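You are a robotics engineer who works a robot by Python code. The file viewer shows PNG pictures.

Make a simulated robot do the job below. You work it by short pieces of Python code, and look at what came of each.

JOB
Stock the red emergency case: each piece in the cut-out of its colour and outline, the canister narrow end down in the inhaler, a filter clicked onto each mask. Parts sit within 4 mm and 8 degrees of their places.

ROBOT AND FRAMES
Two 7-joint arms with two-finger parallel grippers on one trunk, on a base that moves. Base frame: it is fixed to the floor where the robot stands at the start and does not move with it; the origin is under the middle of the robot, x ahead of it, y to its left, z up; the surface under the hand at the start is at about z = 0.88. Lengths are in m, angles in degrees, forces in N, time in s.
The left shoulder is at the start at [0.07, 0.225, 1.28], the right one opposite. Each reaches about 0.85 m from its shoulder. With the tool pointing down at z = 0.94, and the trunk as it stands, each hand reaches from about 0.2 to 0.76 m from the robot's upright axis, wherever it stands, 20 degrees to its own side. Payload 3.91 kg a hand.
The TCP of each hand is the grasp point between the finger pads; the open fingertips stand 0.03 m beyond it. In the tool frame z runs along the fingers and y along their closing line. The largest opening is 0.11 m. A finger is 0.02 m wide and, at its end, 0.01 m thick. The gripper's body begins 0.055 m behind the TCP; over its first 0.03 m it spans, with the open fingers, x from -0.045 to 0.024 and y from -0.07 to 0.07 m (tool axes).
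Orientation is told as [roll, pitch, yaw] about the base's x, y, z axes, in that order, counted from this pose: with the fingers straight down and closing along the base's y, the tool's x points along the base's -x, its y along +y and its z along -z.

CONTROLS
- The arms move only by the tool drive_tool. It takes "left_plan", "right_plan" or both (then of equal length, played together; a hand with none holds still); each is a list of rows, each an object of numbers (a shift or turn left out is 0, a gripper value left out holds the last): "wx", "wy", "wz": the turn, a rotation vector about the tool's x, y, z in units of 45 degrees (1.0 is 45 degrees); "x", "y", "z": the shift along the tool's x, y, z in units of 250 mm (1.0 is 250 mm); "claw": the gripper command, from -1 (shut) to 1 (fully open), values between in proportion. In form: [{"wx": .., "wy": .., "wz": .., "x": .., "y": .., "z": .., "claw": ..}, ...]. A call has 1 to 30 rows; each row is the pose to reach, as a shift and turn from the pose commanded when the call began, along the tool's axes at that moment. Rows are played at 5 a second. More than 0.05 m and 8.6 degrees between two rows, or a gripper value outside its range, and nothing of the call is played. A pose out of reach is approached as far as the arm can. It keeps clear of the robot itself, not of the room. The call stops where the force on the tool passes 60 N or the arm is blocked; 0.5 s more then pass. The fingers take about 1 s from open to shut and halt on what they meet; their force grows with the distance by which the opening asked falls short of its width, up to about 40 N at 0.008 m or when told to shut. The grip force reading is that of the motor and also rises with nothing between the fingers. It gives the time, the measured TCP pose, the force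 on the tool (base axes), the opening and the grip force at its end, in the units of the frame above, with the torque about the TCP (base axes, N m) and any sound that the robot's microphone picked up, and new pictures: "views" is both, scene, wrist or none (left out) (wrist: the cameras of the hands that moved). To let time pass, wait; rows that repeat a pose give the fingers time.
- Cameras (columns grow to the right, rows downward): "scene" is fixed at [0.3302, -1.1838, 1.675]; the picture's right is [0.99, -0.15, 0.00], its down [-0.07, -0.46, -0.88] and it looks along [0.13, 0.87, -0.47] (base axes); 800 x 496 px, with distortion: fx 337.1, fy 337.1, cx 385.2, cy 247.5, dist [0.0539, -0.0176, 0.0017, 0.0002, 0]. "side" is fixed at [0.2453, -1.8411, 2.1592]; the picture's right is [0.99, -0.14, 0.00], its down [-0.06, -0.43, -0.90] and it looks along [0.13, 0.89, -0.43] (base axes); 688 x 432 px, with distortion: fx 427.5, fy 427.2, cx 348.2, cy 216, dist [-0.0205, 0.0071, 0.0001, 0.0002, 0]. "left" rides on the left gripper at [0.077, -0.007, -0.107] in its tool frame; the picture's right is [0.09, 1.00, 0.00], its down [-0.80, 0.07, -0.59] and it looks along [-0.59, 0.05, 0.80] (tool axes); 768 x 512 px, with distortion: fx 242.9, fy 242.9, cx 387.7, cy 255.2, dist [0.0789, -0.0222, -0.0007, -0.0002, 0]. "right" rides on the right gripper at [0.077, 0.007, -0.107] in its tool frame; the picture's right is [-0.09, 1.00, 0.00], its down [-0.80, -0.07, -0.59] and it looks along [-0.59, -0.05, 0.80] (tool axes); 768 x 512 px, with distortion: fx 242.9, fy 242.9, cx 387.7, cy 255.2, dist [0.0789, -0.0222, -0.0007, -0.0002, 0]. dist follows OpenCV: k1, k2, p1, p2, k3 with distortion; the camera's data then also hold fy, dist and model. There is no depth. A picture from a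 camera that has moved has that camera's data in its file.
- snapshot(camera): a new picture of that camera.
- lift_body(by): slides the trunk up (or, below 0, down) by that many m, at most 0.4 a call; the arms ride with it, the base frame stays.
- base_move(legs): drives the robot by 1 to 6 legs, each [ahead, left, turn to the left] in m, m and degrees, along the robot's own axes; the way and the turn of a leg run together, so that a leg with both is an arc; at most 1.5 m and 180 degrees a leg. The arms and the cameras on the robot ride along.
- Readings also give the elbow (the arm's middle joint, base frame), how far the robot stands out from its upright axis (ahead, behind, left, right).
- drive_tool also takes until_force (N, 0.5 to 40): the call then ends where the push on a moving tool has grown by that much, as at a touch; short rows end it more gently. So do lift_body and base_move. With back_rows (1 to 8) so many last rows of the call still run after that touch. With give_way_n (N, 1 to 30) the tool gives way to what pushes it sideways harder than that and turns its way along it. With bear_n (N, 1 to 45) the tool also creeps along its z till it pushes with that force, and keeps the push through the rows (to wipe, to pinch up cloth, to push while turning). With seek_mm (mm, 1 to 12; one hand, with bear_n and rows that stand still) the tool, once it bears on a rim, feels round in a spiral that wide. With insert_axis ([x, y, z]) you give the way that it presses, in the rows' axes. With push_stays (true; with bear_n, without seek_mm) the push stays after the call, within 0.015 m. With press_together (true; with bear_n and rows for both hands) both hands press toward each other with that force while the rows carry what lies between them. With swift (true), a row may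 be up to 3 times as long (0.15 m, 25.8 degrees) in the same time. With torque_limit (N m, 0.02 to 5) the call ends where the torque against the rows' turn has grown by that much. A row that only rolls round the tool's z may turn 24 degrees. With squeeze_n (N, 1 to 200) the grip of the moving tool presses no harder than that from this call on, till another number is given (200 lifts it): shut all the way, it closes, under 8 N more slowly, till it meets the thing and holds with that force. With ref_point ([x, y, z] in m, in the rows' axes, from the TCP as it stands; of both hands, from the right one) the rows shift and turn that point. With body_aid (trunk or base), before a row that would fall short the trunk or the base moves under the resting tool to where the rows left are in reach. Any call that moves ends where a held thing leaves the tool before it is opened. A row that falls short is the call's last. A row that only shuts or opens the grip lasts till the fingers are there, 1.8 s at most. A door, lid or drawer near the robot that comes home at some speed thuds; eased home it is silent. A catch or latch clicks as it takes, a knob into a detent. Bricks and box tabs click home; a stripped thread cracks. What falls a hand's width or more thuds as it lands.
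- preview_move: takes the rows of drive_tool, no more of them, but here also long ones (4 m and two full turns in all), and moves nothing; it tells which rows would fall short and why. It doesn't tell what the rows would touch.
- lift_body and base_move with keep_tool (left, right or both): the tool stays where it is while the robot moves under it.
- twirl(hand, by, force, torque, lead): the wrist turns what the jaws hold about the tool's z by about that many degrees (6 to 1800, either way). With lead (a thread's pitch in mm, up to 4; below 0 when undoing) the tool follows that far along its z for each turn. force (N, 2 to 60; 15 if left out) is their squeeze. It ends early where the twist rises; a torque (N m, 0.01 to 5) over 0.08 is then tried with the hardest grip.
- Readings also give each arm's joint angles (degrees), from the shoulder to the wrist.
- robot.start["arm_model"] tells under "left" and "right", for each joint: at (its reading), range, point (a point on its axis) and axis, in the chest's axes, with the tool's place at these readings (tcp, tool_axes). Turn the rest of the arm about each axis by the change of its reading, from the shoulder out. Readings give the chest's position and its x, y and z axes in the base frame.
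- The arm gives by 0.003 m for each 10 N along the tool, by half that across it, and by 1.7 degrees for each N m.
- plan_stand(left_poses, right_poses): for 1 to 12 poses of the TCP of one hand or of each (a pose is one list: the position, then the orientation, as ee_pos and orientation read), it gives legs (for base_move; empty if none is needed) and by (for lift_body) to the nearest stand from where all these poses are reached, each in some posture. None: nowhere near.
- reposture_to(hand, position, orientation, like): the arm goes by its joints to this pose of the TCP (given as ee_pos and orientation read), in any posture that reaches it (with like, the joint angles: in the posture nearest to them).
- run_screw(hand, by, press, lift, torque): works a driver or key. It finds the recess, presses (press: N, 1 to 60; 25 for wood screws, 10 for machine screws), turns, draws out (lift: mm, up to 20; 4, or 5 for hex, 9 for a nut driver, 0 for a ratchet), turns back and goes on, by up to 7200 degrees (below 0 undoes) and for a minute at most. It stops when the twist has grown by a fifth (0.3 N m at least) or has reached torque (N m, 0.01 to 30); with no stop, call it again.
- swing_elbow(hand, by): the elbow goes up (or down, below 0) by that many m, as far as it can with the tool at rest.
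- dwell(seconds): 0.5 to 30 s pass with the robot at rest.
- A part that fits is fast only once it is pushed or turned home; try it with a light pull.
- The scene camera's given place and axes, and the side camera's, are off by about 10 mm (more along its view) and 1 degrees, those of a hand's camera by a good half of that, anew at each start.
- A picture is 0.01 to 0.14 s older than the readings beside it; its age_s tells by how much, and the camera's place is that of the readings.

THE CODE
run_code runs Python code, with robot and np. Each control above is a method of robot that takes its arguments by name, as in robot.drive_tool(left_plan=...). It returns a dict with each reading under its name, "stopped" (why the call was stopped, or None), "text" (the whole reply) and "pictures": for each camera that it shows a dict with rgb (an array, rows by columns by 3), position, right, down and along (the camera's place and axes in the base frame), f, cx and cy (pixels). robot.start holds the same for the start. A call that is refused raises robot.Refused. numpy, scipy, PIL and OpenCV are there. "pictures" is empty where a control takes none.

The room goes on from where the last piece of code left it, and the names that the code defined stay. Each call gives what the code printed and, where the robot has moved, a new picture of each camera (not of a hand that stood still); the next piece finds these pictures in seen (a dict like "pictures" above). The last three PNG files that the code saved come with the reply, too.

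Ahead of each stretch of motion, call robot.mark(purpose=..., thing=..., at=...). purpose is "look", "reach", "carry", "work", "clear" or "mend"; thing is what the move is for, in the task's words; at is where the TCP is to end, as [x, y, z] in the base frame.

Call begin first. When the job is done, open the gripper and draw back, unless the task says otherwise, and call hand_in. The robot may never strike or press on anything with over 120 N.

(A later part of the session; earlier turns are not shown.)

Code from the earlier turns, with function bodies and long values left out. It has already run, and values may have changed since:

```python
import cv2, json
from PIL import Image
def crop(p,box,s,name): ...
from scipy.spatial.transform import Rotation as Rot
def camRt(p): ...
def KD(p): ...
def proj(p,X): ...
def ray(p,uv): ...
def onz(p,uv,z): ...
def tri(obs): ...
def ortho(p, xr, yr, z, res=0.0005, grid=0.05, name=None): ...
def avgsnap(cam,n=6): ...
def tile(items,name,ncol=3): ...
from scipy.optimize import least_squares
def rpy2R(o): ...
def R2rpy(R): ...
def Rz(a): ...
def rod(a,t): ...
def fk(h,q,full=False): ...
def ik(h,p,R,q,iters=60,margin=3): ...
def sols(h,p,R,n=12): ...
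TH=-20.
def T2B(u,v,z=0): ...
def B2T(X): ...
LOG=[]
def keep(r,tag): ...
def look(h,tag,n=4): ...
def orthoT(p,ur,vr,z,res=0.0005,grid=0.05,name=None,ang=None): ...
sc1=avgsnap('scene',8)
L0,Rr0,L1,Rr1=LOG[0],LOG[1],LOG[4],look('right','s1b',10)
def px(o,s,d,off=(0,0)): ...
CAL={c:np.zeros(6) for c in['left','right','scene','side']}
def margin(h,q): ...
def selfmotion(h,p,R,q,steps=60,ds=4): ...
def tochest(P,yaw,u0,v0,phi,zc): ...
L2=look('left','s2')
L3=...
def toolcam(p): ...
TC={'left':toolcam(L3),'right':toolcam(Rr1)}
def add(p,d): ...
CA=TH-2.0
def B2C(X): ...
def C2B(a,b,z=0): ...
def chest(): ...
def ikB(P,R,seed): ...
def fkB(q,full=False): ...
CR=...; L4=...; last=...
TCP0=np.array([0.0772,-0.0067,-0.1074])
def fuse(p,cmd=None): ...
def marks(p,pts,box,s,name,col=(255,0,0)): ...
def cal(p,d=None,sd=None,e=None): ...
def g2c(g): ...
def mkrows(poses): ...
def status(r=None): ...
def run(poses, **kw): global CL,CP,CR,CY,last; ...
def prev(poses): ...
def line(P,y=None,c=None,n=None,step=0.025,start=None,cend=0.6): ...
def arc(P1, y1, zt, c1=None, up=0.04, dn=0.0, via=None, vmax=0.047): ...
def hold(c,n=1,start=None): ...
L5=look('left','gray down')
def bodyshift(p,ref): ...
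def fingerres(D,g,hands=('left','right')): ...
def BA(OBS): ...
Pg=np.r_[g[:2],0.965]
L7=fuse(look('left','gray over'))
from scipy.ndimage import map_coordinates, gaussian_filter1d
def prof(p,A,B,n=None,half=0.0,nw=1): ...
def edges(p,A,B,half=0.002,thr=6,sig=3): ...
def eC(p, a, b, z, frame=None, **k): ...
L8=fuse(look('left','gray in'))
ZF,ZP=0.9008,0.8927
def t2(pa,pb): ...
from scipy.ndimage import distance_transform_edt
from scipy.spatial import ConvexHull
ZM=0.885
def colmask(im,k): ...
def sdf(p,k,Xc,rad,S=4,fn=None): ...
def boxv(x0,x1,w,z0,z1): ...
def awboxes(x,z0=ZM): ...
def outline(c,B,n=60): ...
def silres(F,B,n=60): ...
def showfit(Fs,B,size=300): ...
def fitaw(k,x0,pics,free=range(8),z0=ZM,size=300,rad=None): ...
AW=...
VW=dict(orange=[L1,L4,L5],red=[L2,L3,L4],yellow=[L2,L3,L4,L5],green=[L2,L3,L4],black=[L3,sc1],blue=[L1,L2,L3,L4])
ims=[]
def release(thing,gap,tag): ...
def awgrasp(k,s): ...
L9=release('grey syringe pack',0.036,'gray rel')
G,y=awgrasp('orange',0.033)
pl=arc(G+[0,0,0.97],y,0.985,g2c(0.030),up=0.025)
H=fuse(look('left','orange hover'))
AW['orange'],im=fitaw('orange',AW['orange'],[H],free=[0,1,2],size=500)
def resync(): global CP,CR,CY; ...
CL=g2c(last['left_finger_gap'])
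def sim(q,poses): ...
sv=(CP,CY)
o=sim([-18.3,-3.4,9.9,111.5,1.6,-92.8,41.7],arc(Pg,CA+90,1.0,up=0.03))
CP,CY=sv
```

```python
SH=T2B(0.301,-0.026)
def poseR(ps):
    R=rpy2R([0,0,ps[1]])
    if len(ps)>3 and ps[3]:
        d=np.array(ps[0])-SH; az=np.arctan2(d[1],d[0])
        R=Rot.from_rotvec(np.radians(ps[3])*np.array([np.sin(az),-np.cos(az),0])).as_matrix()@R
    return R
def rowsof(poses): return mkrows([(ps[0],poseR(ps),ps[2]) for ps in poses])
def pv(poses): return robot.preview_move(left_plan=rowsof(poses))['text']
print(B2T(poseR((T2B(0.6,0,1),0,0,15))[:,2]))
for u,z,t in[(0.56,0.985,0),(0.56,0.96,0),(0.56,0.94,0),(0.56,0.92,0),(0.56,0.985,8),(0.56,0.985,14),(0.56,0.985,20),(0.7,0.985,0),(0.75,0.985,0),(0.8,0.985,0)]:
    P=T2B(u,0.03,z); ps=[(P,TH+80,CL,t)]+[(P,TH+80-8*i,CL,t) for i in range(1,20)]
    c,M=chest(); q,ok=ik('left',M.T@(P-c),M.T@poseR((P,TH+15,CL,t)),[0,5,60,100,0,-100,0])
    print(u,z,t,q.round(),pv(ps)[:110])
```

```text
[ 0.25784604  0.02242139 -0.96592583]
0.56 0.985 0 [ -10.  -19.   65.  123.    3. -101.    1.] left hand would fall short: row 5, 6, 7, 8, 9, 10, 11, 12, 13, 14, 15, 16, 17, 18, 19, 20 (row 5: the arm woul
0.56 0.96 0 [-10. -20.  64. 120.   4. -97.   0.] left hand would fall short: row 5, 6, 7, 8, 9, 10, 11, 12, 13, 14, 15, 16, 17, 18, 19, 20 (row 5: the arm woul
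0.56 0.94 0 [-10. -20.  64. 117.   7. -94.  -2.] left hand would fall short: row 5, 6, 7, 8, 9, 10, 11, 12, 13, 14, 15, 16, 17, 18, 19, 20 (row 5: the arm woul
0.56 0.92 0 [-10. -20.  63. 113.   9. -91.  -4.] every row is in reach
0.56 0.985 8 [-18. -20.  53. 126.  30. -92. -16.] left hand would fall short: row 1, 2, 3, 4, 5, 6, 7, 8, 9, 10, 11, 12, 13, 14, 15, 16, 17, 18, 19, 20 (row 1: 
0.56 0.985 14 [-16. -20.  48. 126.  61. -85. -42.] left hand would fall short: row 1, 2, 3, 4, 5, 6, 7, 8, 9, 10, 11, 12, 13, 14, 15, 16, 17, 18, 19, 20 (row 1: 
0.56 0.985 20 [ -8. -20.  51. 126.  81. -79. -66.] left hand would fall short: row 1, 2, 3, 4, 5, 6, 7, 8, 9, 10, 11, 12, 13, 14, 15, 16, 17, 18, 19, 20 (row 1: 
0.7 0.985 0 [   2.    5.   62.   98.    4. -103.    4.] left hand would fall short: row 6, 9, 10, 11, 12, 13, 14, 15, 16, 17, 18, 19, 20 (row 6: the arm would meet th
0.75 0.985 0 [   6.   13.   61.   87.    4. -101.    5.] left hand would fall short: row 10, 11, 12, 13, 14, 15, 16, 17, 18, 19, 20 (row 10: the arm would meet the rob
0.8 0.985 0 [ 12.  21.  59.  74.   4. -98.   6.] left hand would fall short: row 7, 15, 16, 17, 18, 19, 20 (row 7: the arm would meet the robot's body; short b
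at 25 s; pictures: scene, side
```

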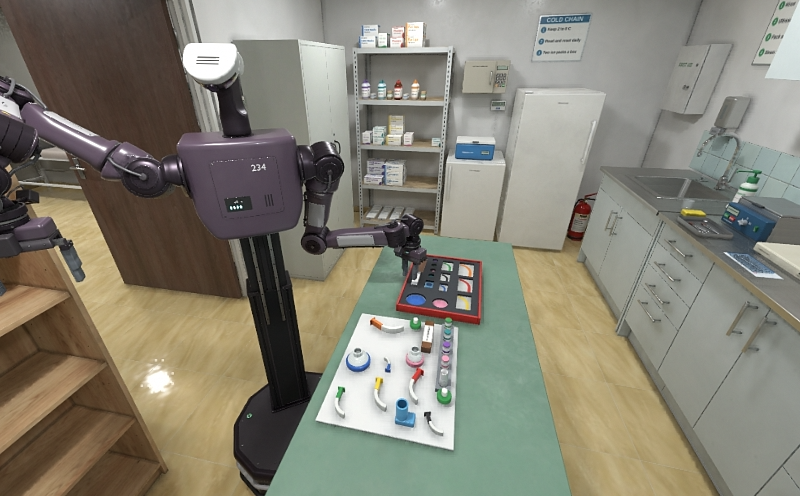

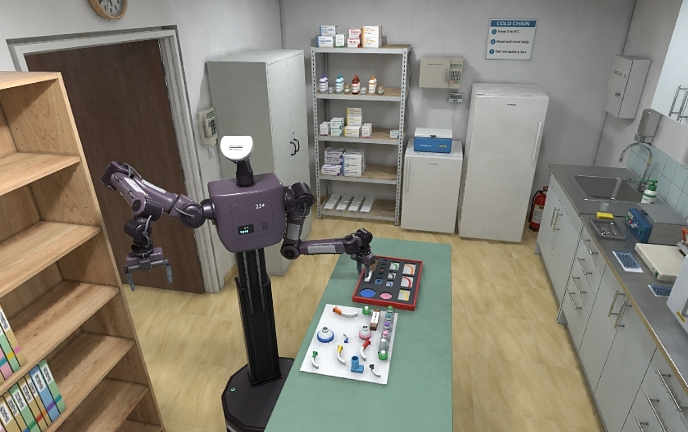

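```python
CT=0.0
def run(poses,check=True,**kw):
    global last,CP,CR,CY,CL,CT
    rows=rowsof(poses)
    if check:
        t=robot.preview_move(left_plan=rows)['text']
        if 'every row is in reach' not in t: raise RuntimeError(t)
    last=robot.drive_tool(left_plan=rows,**kw)
    short='out of reach' in last['text']
    if last['stopped'] is None and not short:
        ps=poses[-1]; CP=np.array(ps[0],float); CY=ps[1]; CR=poseR(ps); CL=ps[2]; CT=ps[3] if len(ps)>3 else 0
    else:
        CP=np.array(last['left_ee_pos']); CR=rpy2R(last['left_orientation']); y=last['left_orientation'][2]
        CY=y+360*round((poses[-1][1]-y)/360)
    status()
    if short: raise RuntimeError('fell short')
    return last['stopped']
def ss(t): t=np.clip(t,0,1); return t*t*(3-2*t)
def arc(P1,y1,zt,c1=None,up=0.04,dn=0.0,bow=0,A=0,t1=0,ya=0,yb=1,vmax=0.047,via=None):
    P0=CP.copy(); P1=np.array(P1,float); c1=CL if c1 is None else c1
    a=P0+[0,0,up]; b=P1+[0,0,dn]; pts=[];S_=[]
    for t in np.linspace(0,1,20,endpoint=False): pts.append(P0+(a-P0)*t);S_.append(0)
    for t in np.linspace(0,1,300):
        s=ss(t); xy=a[:2]+(b[:2]-a[:2])*s+4*s*(1-s)*T2B(bow,0)[:2]
        k0=min(1,t/0.25); k1=min(1,(1-t)/0.25)
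        pts.append(np.r_[xy,zt-(zt-a[2])*(1-k0)**2-(zt-b[2])*(1-k1)**2]);S_.append(s)
    for t in np.linspace(0,1,21)[1:]: pts.append(b+(P1-b)*t);S_.append(1)
    pts=np.array(pts);S_=np.array(S_); Y=CY+(y1-CY)*np.clip((S_-ya)/(yb-ya),0,1)
    d=pts-SH; rel=(Y-np.degrees(np.arctan2(d[:,1],d[:,0]))+180)%360-180
    m0=np.r_[0,np.cumsum(np.maximum(np.linalg.norm(np.diff(pts,axis=0),axis=1)/vmax,np.abs(np.diff(Y))/8.4))]
    Tl=A*ss((75-np.abs(rel))/45)*np.clip((pts[:,2]-0.925)/0.06,0,1.4)
    w0=1-ss(m0/1.6); w1=1-ss((m0[-1]-m0)/2.0)
    Tl=Tl*(1-w0)*(1-w1)+CT*w0+t1*w1
    Rs=Rot.from_matrix([poseR((p,y,0,t)) for p,y,t in zip(pts,Y,Tl)])
    da=np.degrees((Rs[:-1].inv()*Rs[1:]).magnitude())
    m=np.r_[0,np.cumsum(np.maximum(np.linalg.norm(np.diff(pts,axis=0),axis=1)/vmax,da/8.4))]+np.arange(len(Y))*1e-9
    L=m[-1]; n=int(np.ceil(L+0.9)); w=np.ones(n); w[0]=0.55; w[-1]=0.55
    ms=np.cumsum(w)/w.sum()*L; I=lambda x,v: float(np.interp(x,m,v))
    return [(np.array([I(x,pts[:,j]) for j in range(3)]),I(x,Y),CL+(c1-CL)*float(np.clip((I(x,S_)-0.1)/0.4,0,1)),I(x,Tl)) for x in ms]
def line(P,y=None,c=None,n=None,start=None,cend=0.6,sl_=1.5):
    P0,y0,c0,t0=start or (CP,CY,CL,CT); y=y0 if y is None else y; c=c0 if c is None else c
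    n=n or int(max(2,np.ceil(np.linalg.norm(np.array(P)-P0)/0.019),np.ceil(abs(y-y0)/4),np.ceil(abs(t0)/3)))
    o=[]
    for i in range(1,n+1):
        t=i/n; s=0.5*(t+ss(t)); s=s+0.35*s*(1-s); sl=min(1,s*sl_)
        o.append((P0+(np.array(P)-P0)*[sl,sl,s],y0+(y-y0)*sl,c0+(c-c0)*min(1,t/cend),t0*(1-s)))
    return o
def hold(c,n=1,start=None):
    P0,y0,c0,t0=start or (CP,CY,CL,CT); return [(np.array(P0),y0,c,t0)]*n
def plan(P1,y1,zt,c1=None,up=0.04,dn=0,then=None,t1s=(0,),bows=(0,0.04,0.08,0.12),As=(0,10,14,18),verbose=False):
    cands=sorted([(A*0.5+bow*100+t1+(abs(ya)+abs(1-yb))*12,bow,A,t1,ya,yb) for bow in bows for A in As for t1 in t1s for ya,yb in((0,1),(0.3,1),(0,0.7))])
    for _,bow,A,t1,ya,yb in cands:
        pl=arc(P1,y1,zt,c1,up,dn,bow,A,t1,ya,yb)
        if len(pl)>29: continue
        ex=[]
        if then is not None: ex=[(np.r_[np.array(P1)[:2],then],y1,pl[-1][2],0)]
        t=pv(pl+ex)
        if verbose: print(bow,A,t1,ya,yb,len(pl),t[:150])
        if 'every row is in reach' in t:
            print('plan: bow',bow,'lean',A,'end lean',t1,'yaw span',ya,yb,'rows',len(pl)); return pl
    raise RuntimeError('no plan')
pl=plan(G+[0,0,0.965],y,0.985,g2c(0.030),up=0.0,then=0.927,t1s=(0,7))
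for ps in pl: print(B2T(ps[0]).round(3),round(ps[1]-TH),round(ps[3],1))
```

```text
plan: bow 0.04 lean 10 end lean 7 yaw span 0.3 1 rows 14
[0.567 0.062 0.985] 63 2.0
[0.573 0.017 0.985] 63 4.5
[0.572 0.003 0.985] 55 6.2
[ 0.571 -0.011  0.985] 47 7.8
[ 0.568 -0.025  0.985] 39 9.1
[ 0.563 -0.039  0.985] 31 9.8
[ 0.558 -0.053  0.985] 22 10.0
[ 0.551 -0.067  0.985] 14 10.0
[ 0.543 -0.081  0.985] 6 10.0
[ 0.534 -0.095  0.985] -2 10.0
[ 0.524 -0.109  0.985] -10 10.0
[ 0.512 -0.123  0.984] -18 9.3
[ 0.5   -0.137  0.978] -26 7.3
[ 0.494 -0.144  0.965] -30 7.0
at 25 s; pictures: scene, side
```

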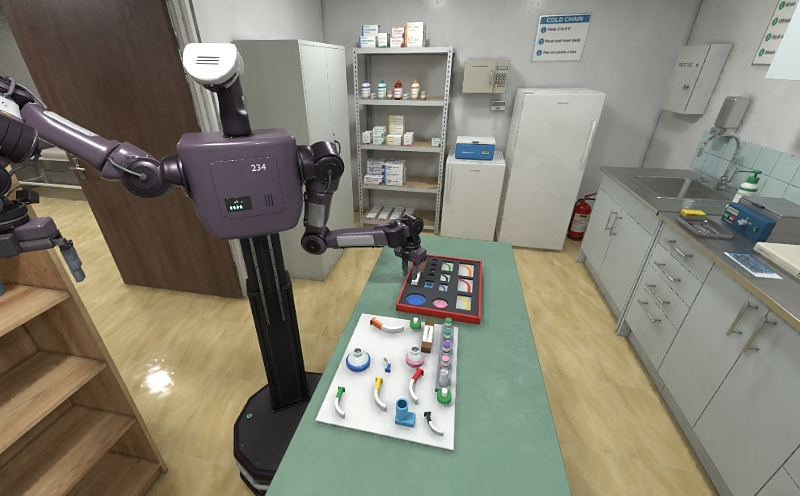

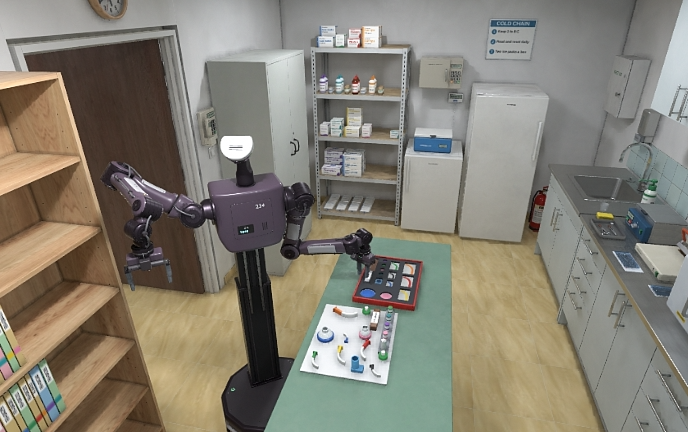

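```python
robot.mark(purpose='reach',thing='orange airway',at=(G+[0,0,0.927]).tolist())
Hmid=LOG[-1]
run(pl); print(R2rpy(CR))
H=fuse(look('left','orange hover'))
AW['orange'],im=fitaw('orange',AW['orange'],[H],free=[0,1,2],size=500); Image.fromarray(im).save('a.png')
print(eC(L9,(0.578,0.11),(0.578,0.225),0.911,half=0.001,thr=10),eC(L8,(0.578,0.11),(0.578,0.225),0.911,half=0.001,thr=10))
orthoT(cal(Hmid),(0.52,0.84),(-0.03,0.25),ZF,0.0003,0.02,'b.png',CA);
```

```text
t 28.1 stop None T [ 0.4894 -0.1454  0.9675] err mm [-4.1 -1.6  2.5] ori [-0.1, -7.0, -50.5] cy -50.4 F [-0.2, 0.7, 0.0] gap 0.0304 grip 0.1 q [-33.5, -5.6, 7.6, 128.4, 42.9, -86.7, -27.9] zc 1.409
    ["left joints allow a turn about the tool's z of: [20.0, -220.0]"]
[ -0.12385367  -6.99890968 -50.42214142]
pic 15 left orange hover
orange [0.4663, -0.1267, -30.6891, 0.046, 0.0102, 0.02, 0.0195, 0.0242] res 0.53
[(0.116, -22), (0.117, 20), (0.1193, 33), (0.1205, 32), (0.1222, -17), (0.1397, 75), (0.1997, -37), (0.2179, -28), (0.2211, -14)] [(0.116, -22), (0.1169, 21), (0.1194, 37), (0.1206, 30), (0.1223, -15), (0.1398, 77), (0.1998, -38), (0.2179, -32), (0.2211, -14)]
at 28 s; pictures: scene, left, side, a.png, b.png
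```

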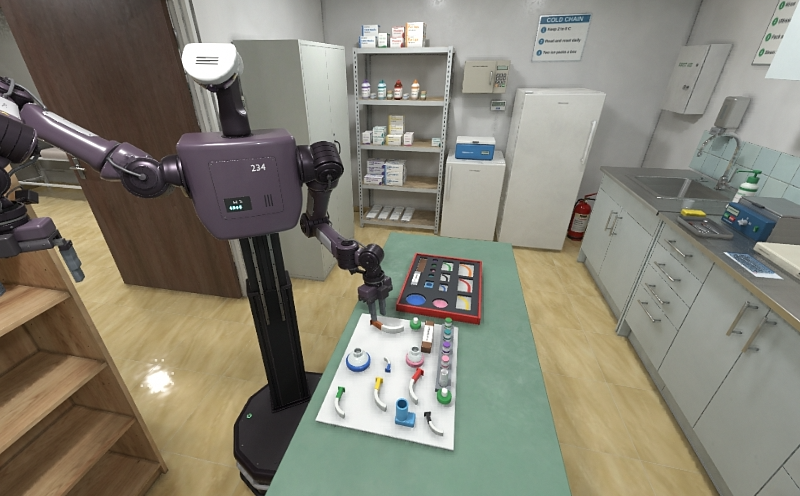

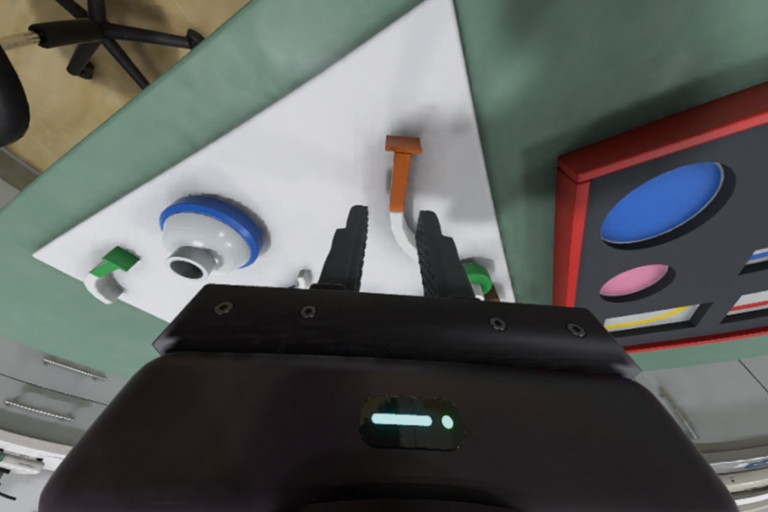

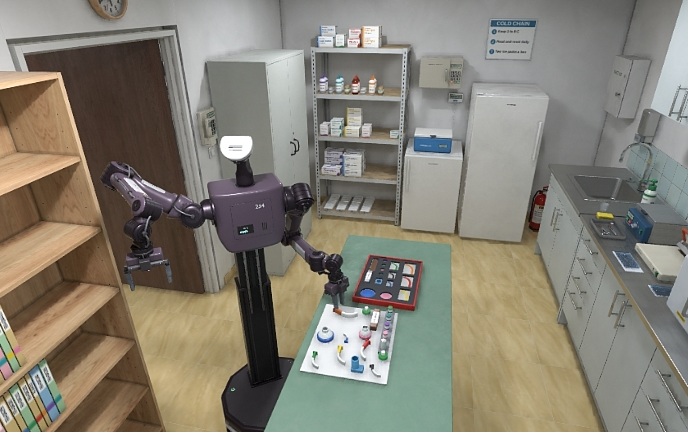

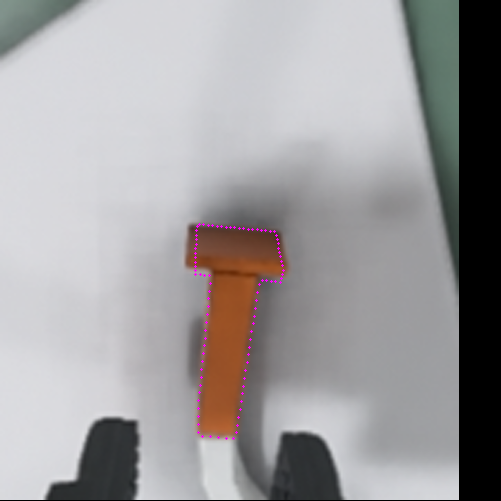

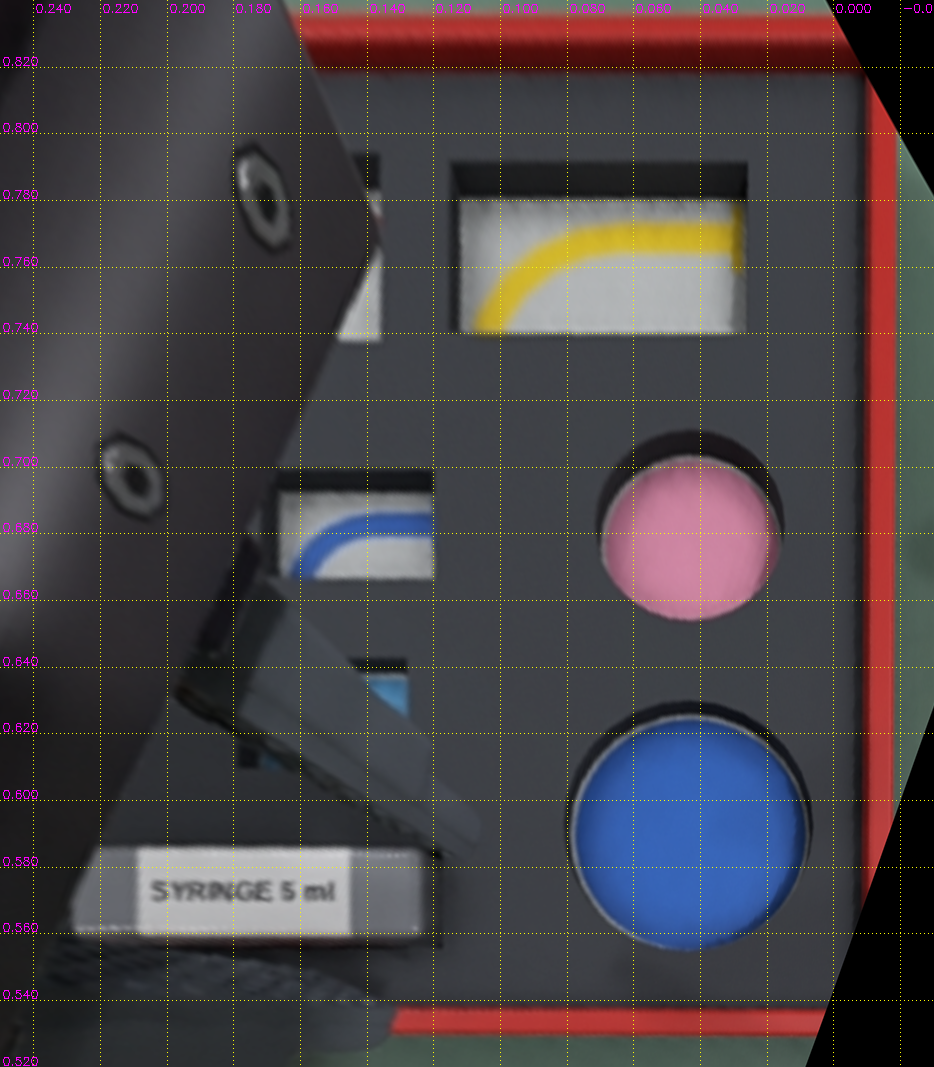

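```python
def sync(p,k=0.7):
    global CP
    m=p['position']-rpy2R(p['ori'])@TCP0; e=m-CP
    if np.linalg.norm(e)>0.0025: k=1
    CP=CP+k*e; print('sync mm',(B2T(e)*1000).round(1))
sync(H)
AW['orange'][6]=0.024
AW['orange'],im=fitaw('orange',AW['orange'],[H,H,L4,L5],size=300)
G,y=awgrasp('orange',0.033); P=G+[0,0,0.929]
robot.mark(purpose='reach',thing='orange airway',at=P.tolist())
pl=line(P,y,n=3); pl+=hold(-1,start=pl[-1])
run(pl)
Hh=fuse(look('left','orange held')); print(B2T(Hh['position']-rpy2R(Hh['ori'])@TCP0-CP)*1000)
x,im2=fitaw('orange',AW['orange'],[Hh],free=[0,1,2],size=500); Image.fromarray(im).save('a.png');Image.fromarray(im2).save('b.png')
```

```text
sync mm [-3.9 -2.   2.2]
orange [0.4656, -0.1267, -30.1095, 0.0462, 0.0106, 0.0196, 0.0218, 0.0228] res 0.37
t 31.0 stop None T [ 0.4975 -0.1429  0.9278] err mm [ 3.4  0.3 -1.2] ori [0.2, -0.1, -50.1] cy -50.1 F [0.5, -0.5, -0.3] gap 0.0095 grip 21.4 q [-27.8, -5.5, 11.0, 118.6, 41.2, -90.4, -28.6] zc 1.409
    ["left joints allow a turn about the tool's z of: [40.0, -230.0]"]
pic 16 left orange held
[ 2.77297262  0.26474063 -0.67052771]
orange [0.4674, -0.1257, -29.9642, 0.0462, 0.0106, 0.0196, 0.0218, 0.0228] res 0.4
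at 31 s; pictures: scene, left, side, a.png, b.png
```

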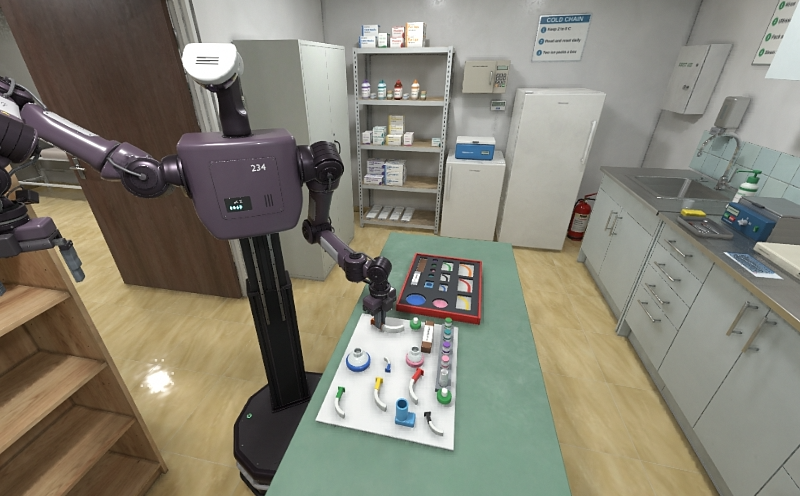

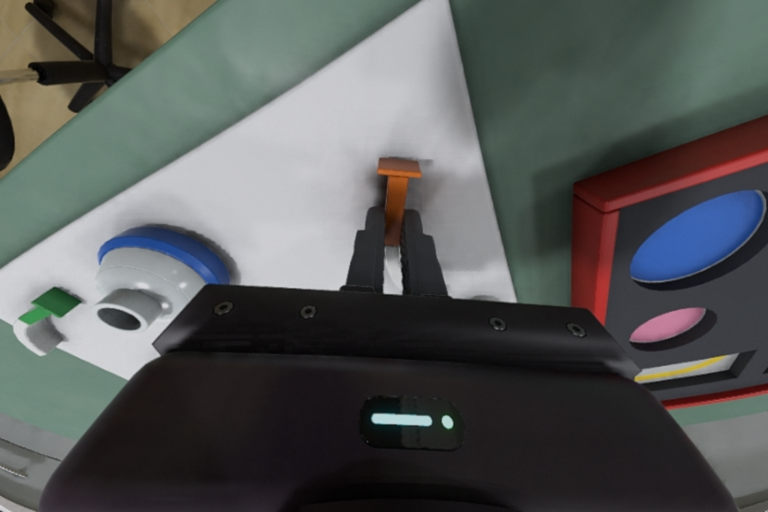

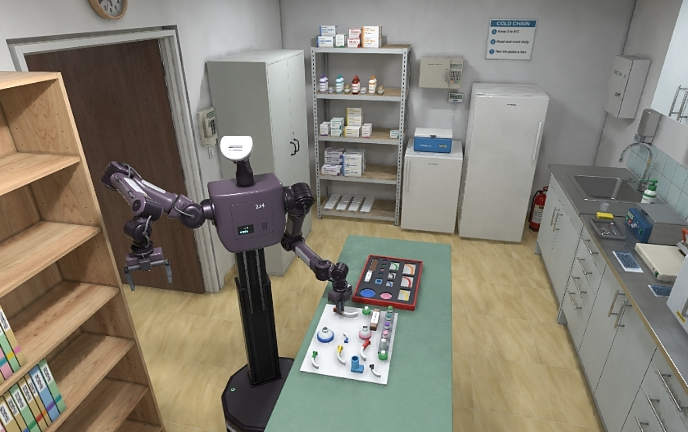

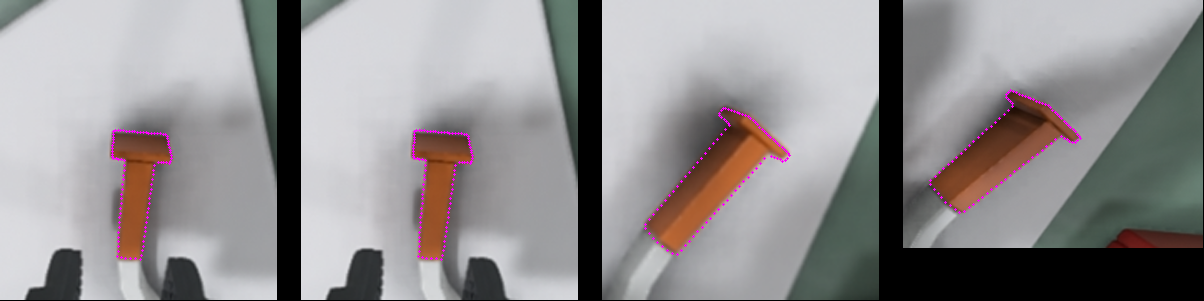

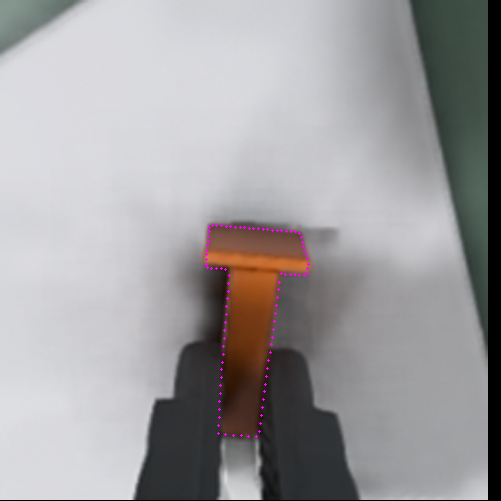

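```python
sync(Hh,1)
def tcpm(p): return p['position']-rpy2R(p['ori'])@TCP0
def inhand(x,p):
    d=T2B(x[0],x[1])-tcpm(p); d=d@Rz(p['ori'][2]); return d[0],d[1],(x[2]+TH-p['ori'][2]+180)%360-180
print(inhand(x,Hh))
AWT=dict(orange=(0.7805,0.2513),red=(0.7812,0.139),yellow=(0.7795,0.0278),green=(0.6953,0.274),black=(0.6915,0.193),blue=(0.6893,0.1227))
GZ=tcpm(Hh)[2]; s=-inhand(x,Hh)[0]
a,b=AWT['orange']; Pt=C2B(a,b+s,0.96)
pl=plan(Pt,CA+90,0.995,up=0.04,then=0.933)
robot.mark(purpose='carry',thing='orange airway to its cut-out',at=[*Pt[:2].tolist(),GZ+0.006])
run(pl)
O=fuse(look('left','orange over'))
orthoT(cal(O),(0.64,0.84),(0.12,0.40),ZF,0.00025,0.02,'a.png',CA);
```

```text
sync mm [ 2.8  0.3 -0.7]
(np.float64(-0.03418123888839571), np.float64(0.00012140648968747074), np.float64(0.1357934715023532))
plan: bow 0 lean 10 end lean 0 yaw span 0.3 1 rows 20
t 36.6 stop None T [0.7895 0.2576 0.9595] err mm [-0.5 -0.5 -0.5] ori [0.0, 0.3, 67.9] cy 68.0 F [0.0, -0.1, 0.1] gap 0.0094 grip 21.3 q [18.9, 50.3, 84.9, 27.9, 54.5, -72.0, 3.3] zc 1.4107
    ["left joints allow a turn about the tool's z of: [290.0, -180.0]"]
pic 17 left orange over
at 37 s; pictures: scene, left, side, a.png
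```

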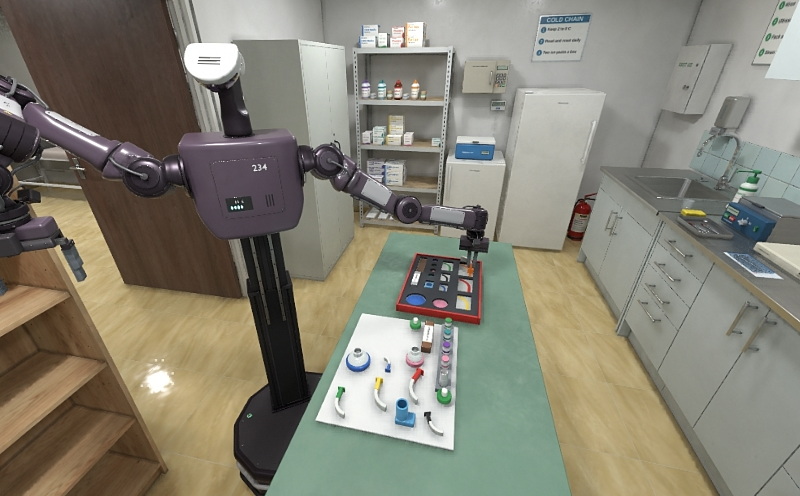

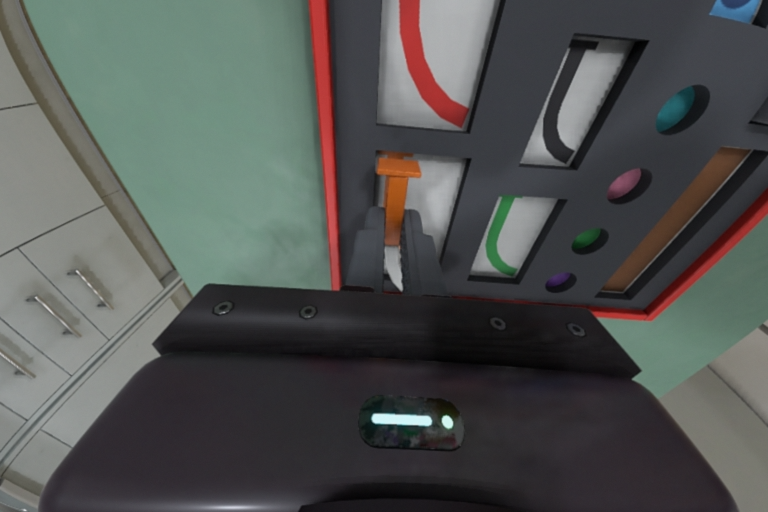

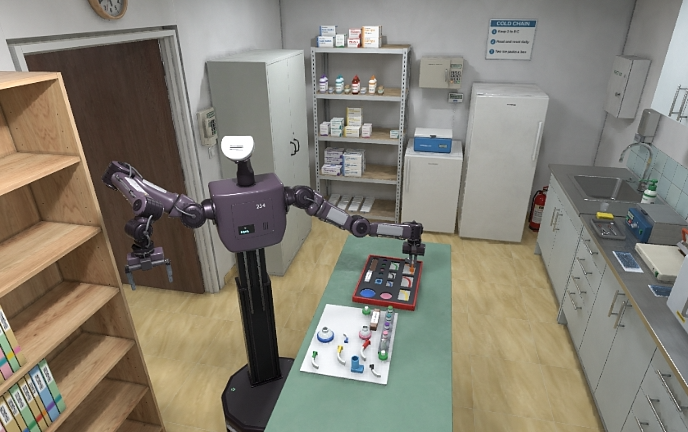

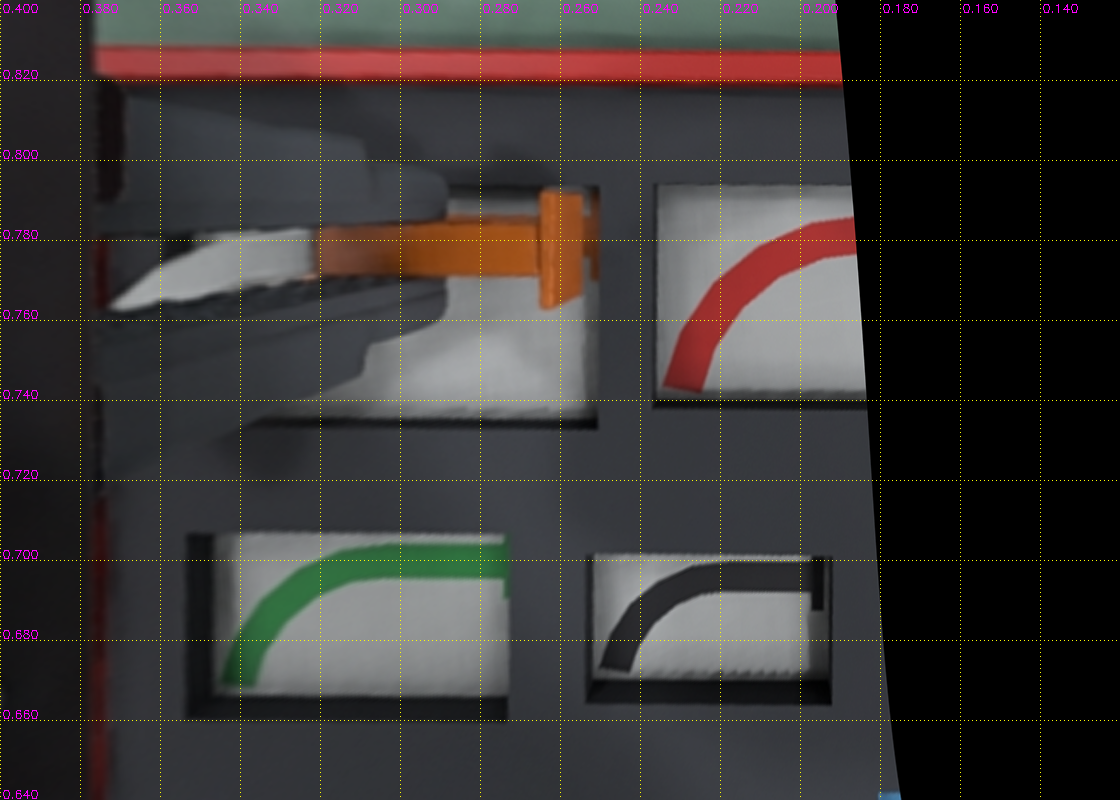

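```python
RECT=dict(orange=[0.7333,0.7943,0.2493,0.359],red=[0.7385,0.7945,0.137,0.236],yellow=[0.7405,0.7922,0.026,0.1157],green=[0.661,0.7075,0.272,0.352],black=[0.665,0.7023,0.191,0.2527],blue=[0.667,0.6995,0.1207,0.173],inh=[0.6095,0.6428,0.1285,0.1793],gray=[0.5555,0.5843,0.118,0.221],brown=[0.5575,0.590,0.234,0.362])
CIRC=dict(teal=[0.6265,0.218,0.012],pinkv=[0.6265,0.261,0.012],greenv=[0.6265,0.3045,0.012],purple=[0.6265,0.3475,0.012],bmask=[0.5928,0.044,0.0375],pmask=[0.683,0.0432,0.0285])
def handmask(p):
    m=np.zeros((512,768),np.uint8); c=cal(TC['left'],CAL['left'],None,np.zeros(6)); g=p['gap']/2
    cv2.fillPoly(m,[np.array([[204,280],[592,302],[645,372],[740,512],[35,512],[140,332],[178,274]])],1)
    for sy in(-1,1):
        for (z0,z1,t) in((0.031,0.0,0.011),(0.009,-0.05,0.02)):
            V=np.array([[x,sy*y,z] for x in(-.011,.011) for y in(g-.001,g+t) for z in(z0,z1)])
            cv2.fillConvexPoly(m,cv2.convexHull(proj(c,V).round().astype(np.int32)),1)
    return cv2.dilate(m,np.ones((5,5),np.uint8))
def caseedges(p,off=(0,0),rng_=0.003):
    c=cal(p); cc=B2C(c['position']); hm=handmask(p); gray=p['rgb'].astype(float).mean(2); S_=[]
    for k,(a0,a1,b0,b1) in RECT.items():
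        for t in np.linspace(0.12,0.88,7):
            S_+=[(k,0,(a0,b0+t*(b1-b0)),(-1,0)),(k,1,(a1,b0+t*(b1-b0)),(1,0)),(k,2,(a0+t*(a1-a0),b0),(0,-1)),(k,3,(a0+t*(a1-a0),b1),(0,1))]
    for k,(a,b,r) in CIRC.items():
        for t in np.linspace(0,2*np.pi,20,endpoint=False): S_.append((k,-1,(a+r*np.cos(t),b+r*np.sin(t)),(np.cos(t),np.sin(t))))
    out=[]; s=np.linspace(-rng_-.001,rng_+.001,81); M=Rz(CA)
    for k,i,x,n in S_:
        x=np.array(x);n=np.array(n,float); w=(x-cc[:2])@n*(ZF-ZP)/(cc[2]-ZF); tt=np.array([-n[1],n[0]])
        mpp=np.linalg.norm(np.diff(proj(c,np.array([[*x,ZF],[*(x+n*0.001),ZF]])@M.T),axis=0))
        if -0.0004<w<0.0028/min(mpp,1.5) or mpp<0.45: continue
        I=0
        for o in(-.0007,0,.0007):
            uv=proj(c,np.c_[x+off+o*tt+np.outer(s,n),np.full(81,ZF)]@M.T)
            if uv.min()<3 or uv[:,0].max()>764 or uv[:,1].max()>500 or hm[uv[:,1].astype(int),uv[:,0].astype(int)].any(): I=None;break
            I=I+map_coordinates(gray,[uv[:,1],uv[:,0]],order=3,prefilter=False)/3
        if I is None: continue
        g=gaussian_filter1d(I,3,order=1)*(1 if w>0 else -1); j=10+g[10:-10].argmax()
        if j in(10,70) or I[max(j-12,0):j+13].max()-I[max(j-12,0):j+13].min()<12 or g[j]<0.4: continue
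        if abs(I[min(80,j+16)]-np.median([70,I[-1],I[min(80,j+16)]]))>25 or I[-1]>105: continue
        dj=0.5*(g[j-1]-g[j+1])/(g[j-1]-2*g[j]+g[j+1])
        out.append((k,i,x,n,s[j]+dj*(s[1]-s[0])+np.dot(off,n),cc,w>0))
    return out
def casereg(p,E=None,pr=True):
    E=E or caseedges(p); x0=B2C(tcpm(p))[:2]
    A=np.array([[n[0],n[1],n@np.array([-(x-x0)[1],(x-x0)[0]]),n@(x-cc[:2])/(cc[2]-ZF)] for k,i,x,n,d,cc,w in E]); b=np.array([e[4] for e in E])
    wt=np.array([1/(1+np.linalg.norm(e[2]-x0)/0.1) for e in E])
    s=least_squares(lambda v:np.r_[(A@v-b)*wt/0.0002,v[2]/0.01,v[3]/0.002],np.zeros(4),loss='cauchy')
    v=s.x; o=v[:2]+v[3]*(x0-E[0][5][:2])/(E[0][5][2]-ZF)
    if pr: print(p['tag'],'n',len(E),'case seen at offset mm',(o*1000).round(2),'deg',np.degrees(v[2]).round(2),'dz',(v[3]*1000).round(2),'mad',(np.median(np.abs(A@v-b))*1000).round(2))
    return o,v,b-A@v,E
for it in range(2):
    acc={}
    for p in(L1,L7,L8,Hmid,O,L4):
        o,v,r,E=casereg(p,pr=it==1)
        for e,ri in zip(E,r): acc.setdefault(e[0],[]).append((e[1],e[3],ri,p is L1 or p is L4))
    for k,L in acc.items():
        if k in RECT:
            for i in range(4):
                r=[x[2] for x in L if x[0]==i]
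                if len(r)>=4: RECT[k][i]+=float(np.median(r))*(1 if i%2 else -1)
        else:
            A=np.array([[x[1][0],x[1][1],1] for x in L]); b=np.array([x[2] for x in L])
            CIRC[k]=(np.array(CIRC[k])+least_squares(lambda v:np.r_[(A@v-b)/0.0003,v/0.002],np.zeros(3),loss='cauchy').x).tolist()
for k,v in {**RECT,**CIRC}.items(): print(k,np.round(v,4),len(acc.get(k,[])))
```

```text
code36:23: RuntimeWarning: divide by zero encountered in scalar divide
  if -0.0004<w<0.0028/min(mpp,1.5) or mpp<0.45: continue
s1b n 99 case seen at offset mm [0.06 0.19] deg 0.04 dz -1.04 mad 0.16
gray over n 113 case seen at offset mm [0.18 0.19] deg -0.03 dz -0.11 mad 0.06
gray in n 100 case seen at offset mm [-0.    0.31] deg -0.15 dz -0.6 mad 0.08
orange hover n 61 case seen at offset mm [-0.33 -0.31] deg -0.03 dz -0.1 mad 0.06
orange over n 122 case seen at offset mm [-0.72  1.19] deg -0.01 dz 0.2 mad 0.07
gray hover n 151 case seen at offset mm [0.44 0.6 ] deg 0.15 dz -0.24 mad 0.18
orange [0.7335 0.7945 0.2493 0.359 ] 45
red [0.7384 0.7947 0.1371 0.2361] 61
yellow [0.7405 0.7921 0.026  0.1159] 27
green [0.6607 0.7076 0.2718 0.3523] 50
black [0.6648 0.7022 0.191  0.2526] 95
blue [0.667  0.6996 0.1209 0.1729] 98
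inh [0.6095 0.6429 0.1286 0.1794] 81
gray [0.5556 0.5848 0.1179 0.221 ] 28
brown [0.5573 0.59   0.234  0.3615] 23
teal [0.6264 0.2181 0.012 ] 23
pinkv [0.6266 0.2612 0.0121] 30
greenv [0.6268 0.3043 0.0119] 9
purple [0.627  0.3475 0.0119] 9
bmask [0.5928 0.044  0.0374] 42
pmask [0.683  0.0434 0.0284] 25
at 37 s; pictures: none, as the robot has not moved
```

```python
def lower(O,a,b,z,dy=0,force=5,n=4):
    o,v,_,_=casereg(O); m=B2C(tcpm(O)); d=np.array([a,b])+o-m[:2]
    print('shift mm',(d*1000).round(1),'z meas',m[2].round(4))
    P=CP+C2B(*d); P[2]=z+0.5*(CP[2]-m[2]+v[3])
    return run(line(P,CY+dy,n=n),until_force=force)
a,b=AWT['orange']
st=lower(O,a,b+s-0.0002,GZ+0.006)
I=fuse(look('left','orange in')); o=casereg(I)[0]; print(B2C(tcpm(I))[:2]-o,(a,b+s))
crop(I,(300,110,520,310),4,'a.png')
```

```text
orange over n 122 case seen at offset mm [-0.7   1.21] deg -0.0 dz 0.22 mad 0.07
shift mm [-0.1  1.5] z meas 0.9587
t 38.5 stop stopped in row 4 (left hand): the force on the tool changed by as much as was asked; the commanded pose now lies on the row's line, as far along as the tool got T [0.7902 0.2587 0.9341] err mm [0. 0. 0.] ori [0.2, 0.2, 67.9] cy 67.9 F [-0.1, -0.3, 0.6] gap 0.0094 grip 20.9 q [18.1, 51.6, 88.3, 22.1, 47.4, -67.4, 9.1] zc 1.4107
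    ["left joints allow a turn about the tool's z of: [280.0, -170.0]", "stopped in row 4 (left hand): the force on the tool changed by as much as was asked; the commanded pose now lies on the row's line, as far along as the tool got"]
pic 18 left orange in
orange in n 97 case seen at offset mm [-0.63 -0.12] deg 0.01 dz 0.23 mad 0.09
[0.78060761 0.28572439] (0.7805, np.float64(0.2854812388883957))
at 38 s; pictures: scene, left, side, a.png
```

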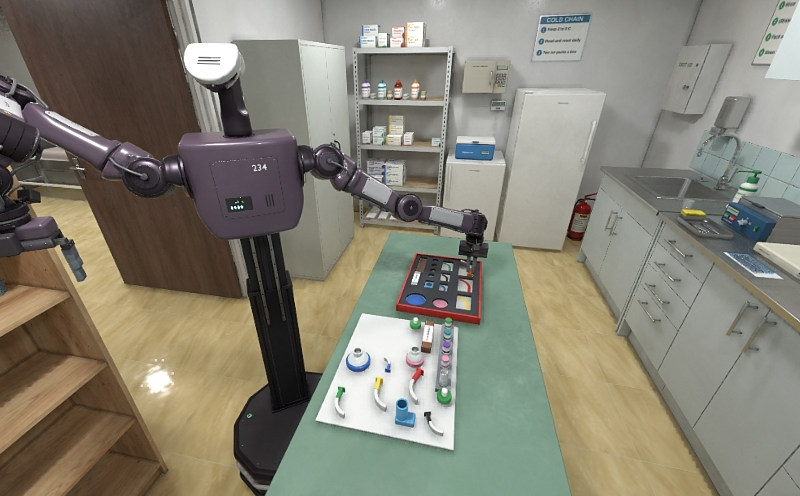

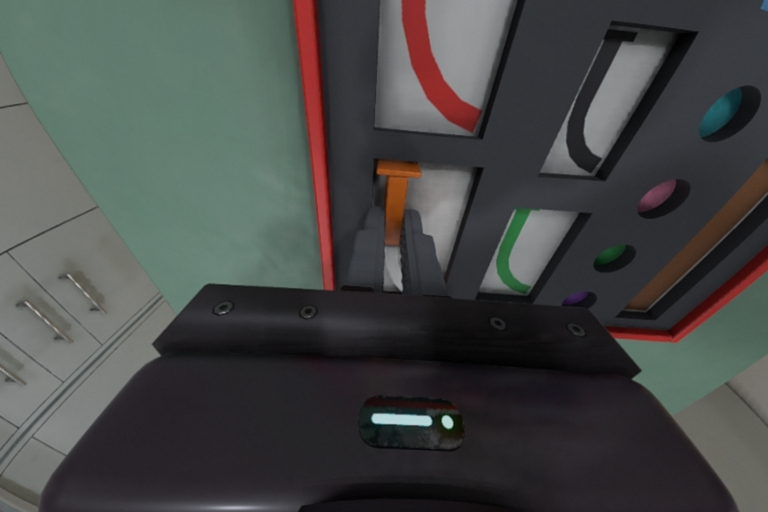

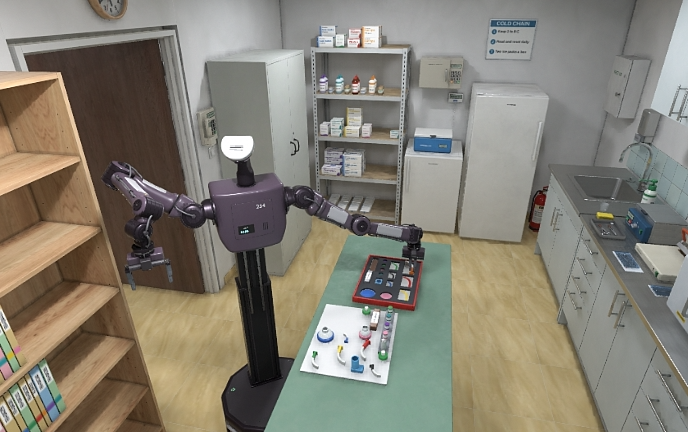

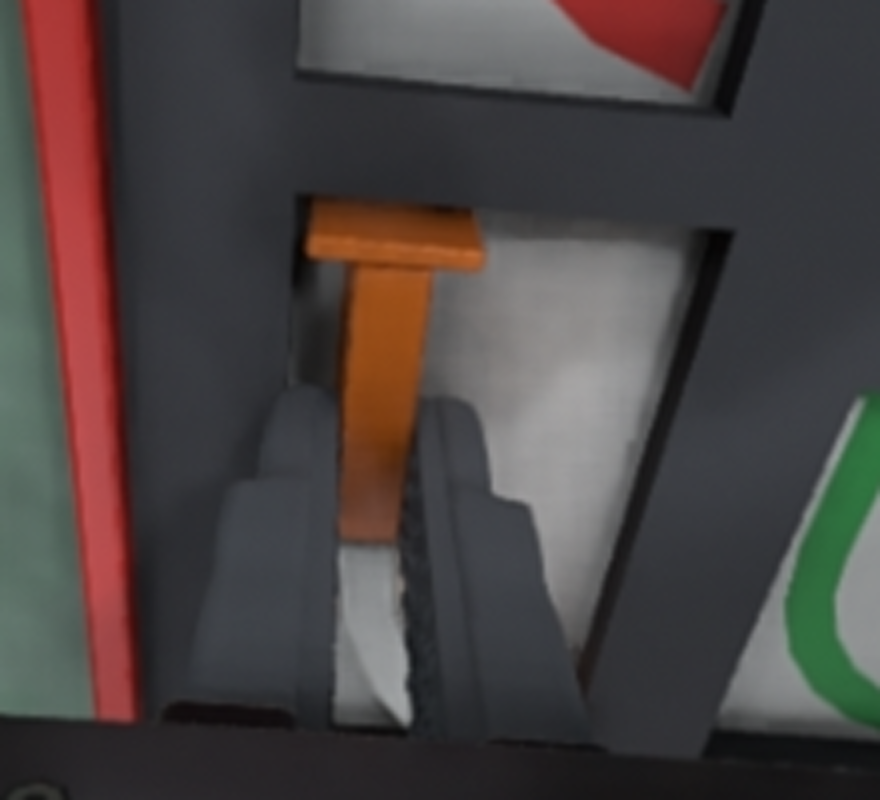

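```python
def run(poses,check=True,**kw):
    global last,CP,CR,CY,CL,CT
    rows=rowsof(poses)
    if check:
        t=robot.preview_move(left_plan=rows)['text']
        if 'every row is in reach' not in t: raise RuntimeError(t)
    last=robot.drive_tool(left_plan=rows,**kw)
    short='out of reach' in last['text']; ps=poses[-1]; e=np.array(last['left_ee_pos'])
    if last['stopped'] is None and not short:
        CP=np.array(ps[0],float); CY=ps[1]; CR=poseR(ps); CL=ps[2]; CT=ps[3] if len(ps)>3 else 0
    elif not short and np.linalg.norm((e-ps[0])[:2])<0.003 and np.degrees(Rot.from_matrix(poseR(ps).T@rpy2R(last['left_orientation'])).magnitude())<0.8:
        CP=np.r_[ps[0][:2],e[2]]; CY=ps[1]; CR=poseR(ps); CT=ps[3] if len(ps)>3 else 0
    else:
        CP=e; CR=rpy2R(last['left_orientation']); y=last['left_orientation'][2]; CY=y+360*round((ps[1]-y)/360)
    status()
    if short: raise RuntimeError('fell short')
    return last['stopped']
def status(r=None):
    r=r or last; e=np.array(r['left_ee_pos'])
    print('t',r['t'],'T',B2T(e).round(4),'err',(B2T(e-CP)*1000).round(1),'ori',r['left_orientation'],'F',r['left_contact_force'],'gap',r['left_finger_gap'],'grip',r['left_grasp_force'],'q',np.round(r['left_joint angles']).astype(int),'zc',r['chest position'][2])
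    ex=[l for l in r['text'].split('\n') if not l.startswith(('t:','left_','right_','trunk','robot x','stands','chest','left joints allow'))]
    if ex: print('   ',ex)
CY=68.0; CR=rpy2R([0,0,CY]); CP=np.r_[C2B(0.7805-0.0001,0.2855+0.0013)[:2],0.9341]
print(B2C(CP),B2C(tcpm(I)))
CP[:2]=0.5*(CP[:2]+tcpm(I)[:2])
Rl=release('orange airway',0.020,'orange rel')
G,y=awgrasp('red',0.029); y+=180
pl=plan(G+[0,0,0.98],y,0.995,g2c(0.028),up=0.025,then=0.929)
robot.mark(purpose='reach',thing='red airway',at=(G+[0,0,0.929]).tolist())
run(pl)
H=fuse(look('left','red hover'))
x,im=fitaw('red',AW['red'],[H,L2,L3,L4],size=360); Image.fromarray(im).save('a.png')
tile([(I,(350,140,450,300),5),(Rl,(350,140,450,300),5)],'b.png',2)
```

```text
[0.7804 0.2868 0.9341] [0.7799804  0.28560335 0.93427761]
t 39.1 T [0.7909 0.2593 0.9348] err [1.2 0.5 0.7] ori [0.3, 0.2, 67.9] F [0.4, 0.0, 0.2] gap 0.0194 grip 0.0 q [ 18  52  88  22  47 -67  10] zc 1.4106
pic 19 left orange rel
plan: bow 0 lean 0 end lean 0 yaw span 0 1 rows 15
t 40.3 T [0.7725 0.1827 0.9948] err [0. 0. 0.] ori [0.1, 0.1, 65.6] F [-0.5, 0.2, -0.5] gap 0.0238 grip 0.1 q [ 12  39  63  51  82 -95 -10] zc 1.4106
    ["left hand out of reach, approached as far as the arm can: row 4 (row 4: the arm would meet the robot's body; short by 0.046 m and 1.0 degrees)"]
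Traceback (most recent call last):
  File "code38", line 31, in <module>
    run(pl)
    ~~~^^^^
  File "code38", line 17, in run
    if short: raise RuntimeError('fell short')
              ^^^^^^^^^^^^^^^^^^^^^^^^^^^^^^^^
RuntimeError: fell short
at 40 s; pictures: scene, left, side
```

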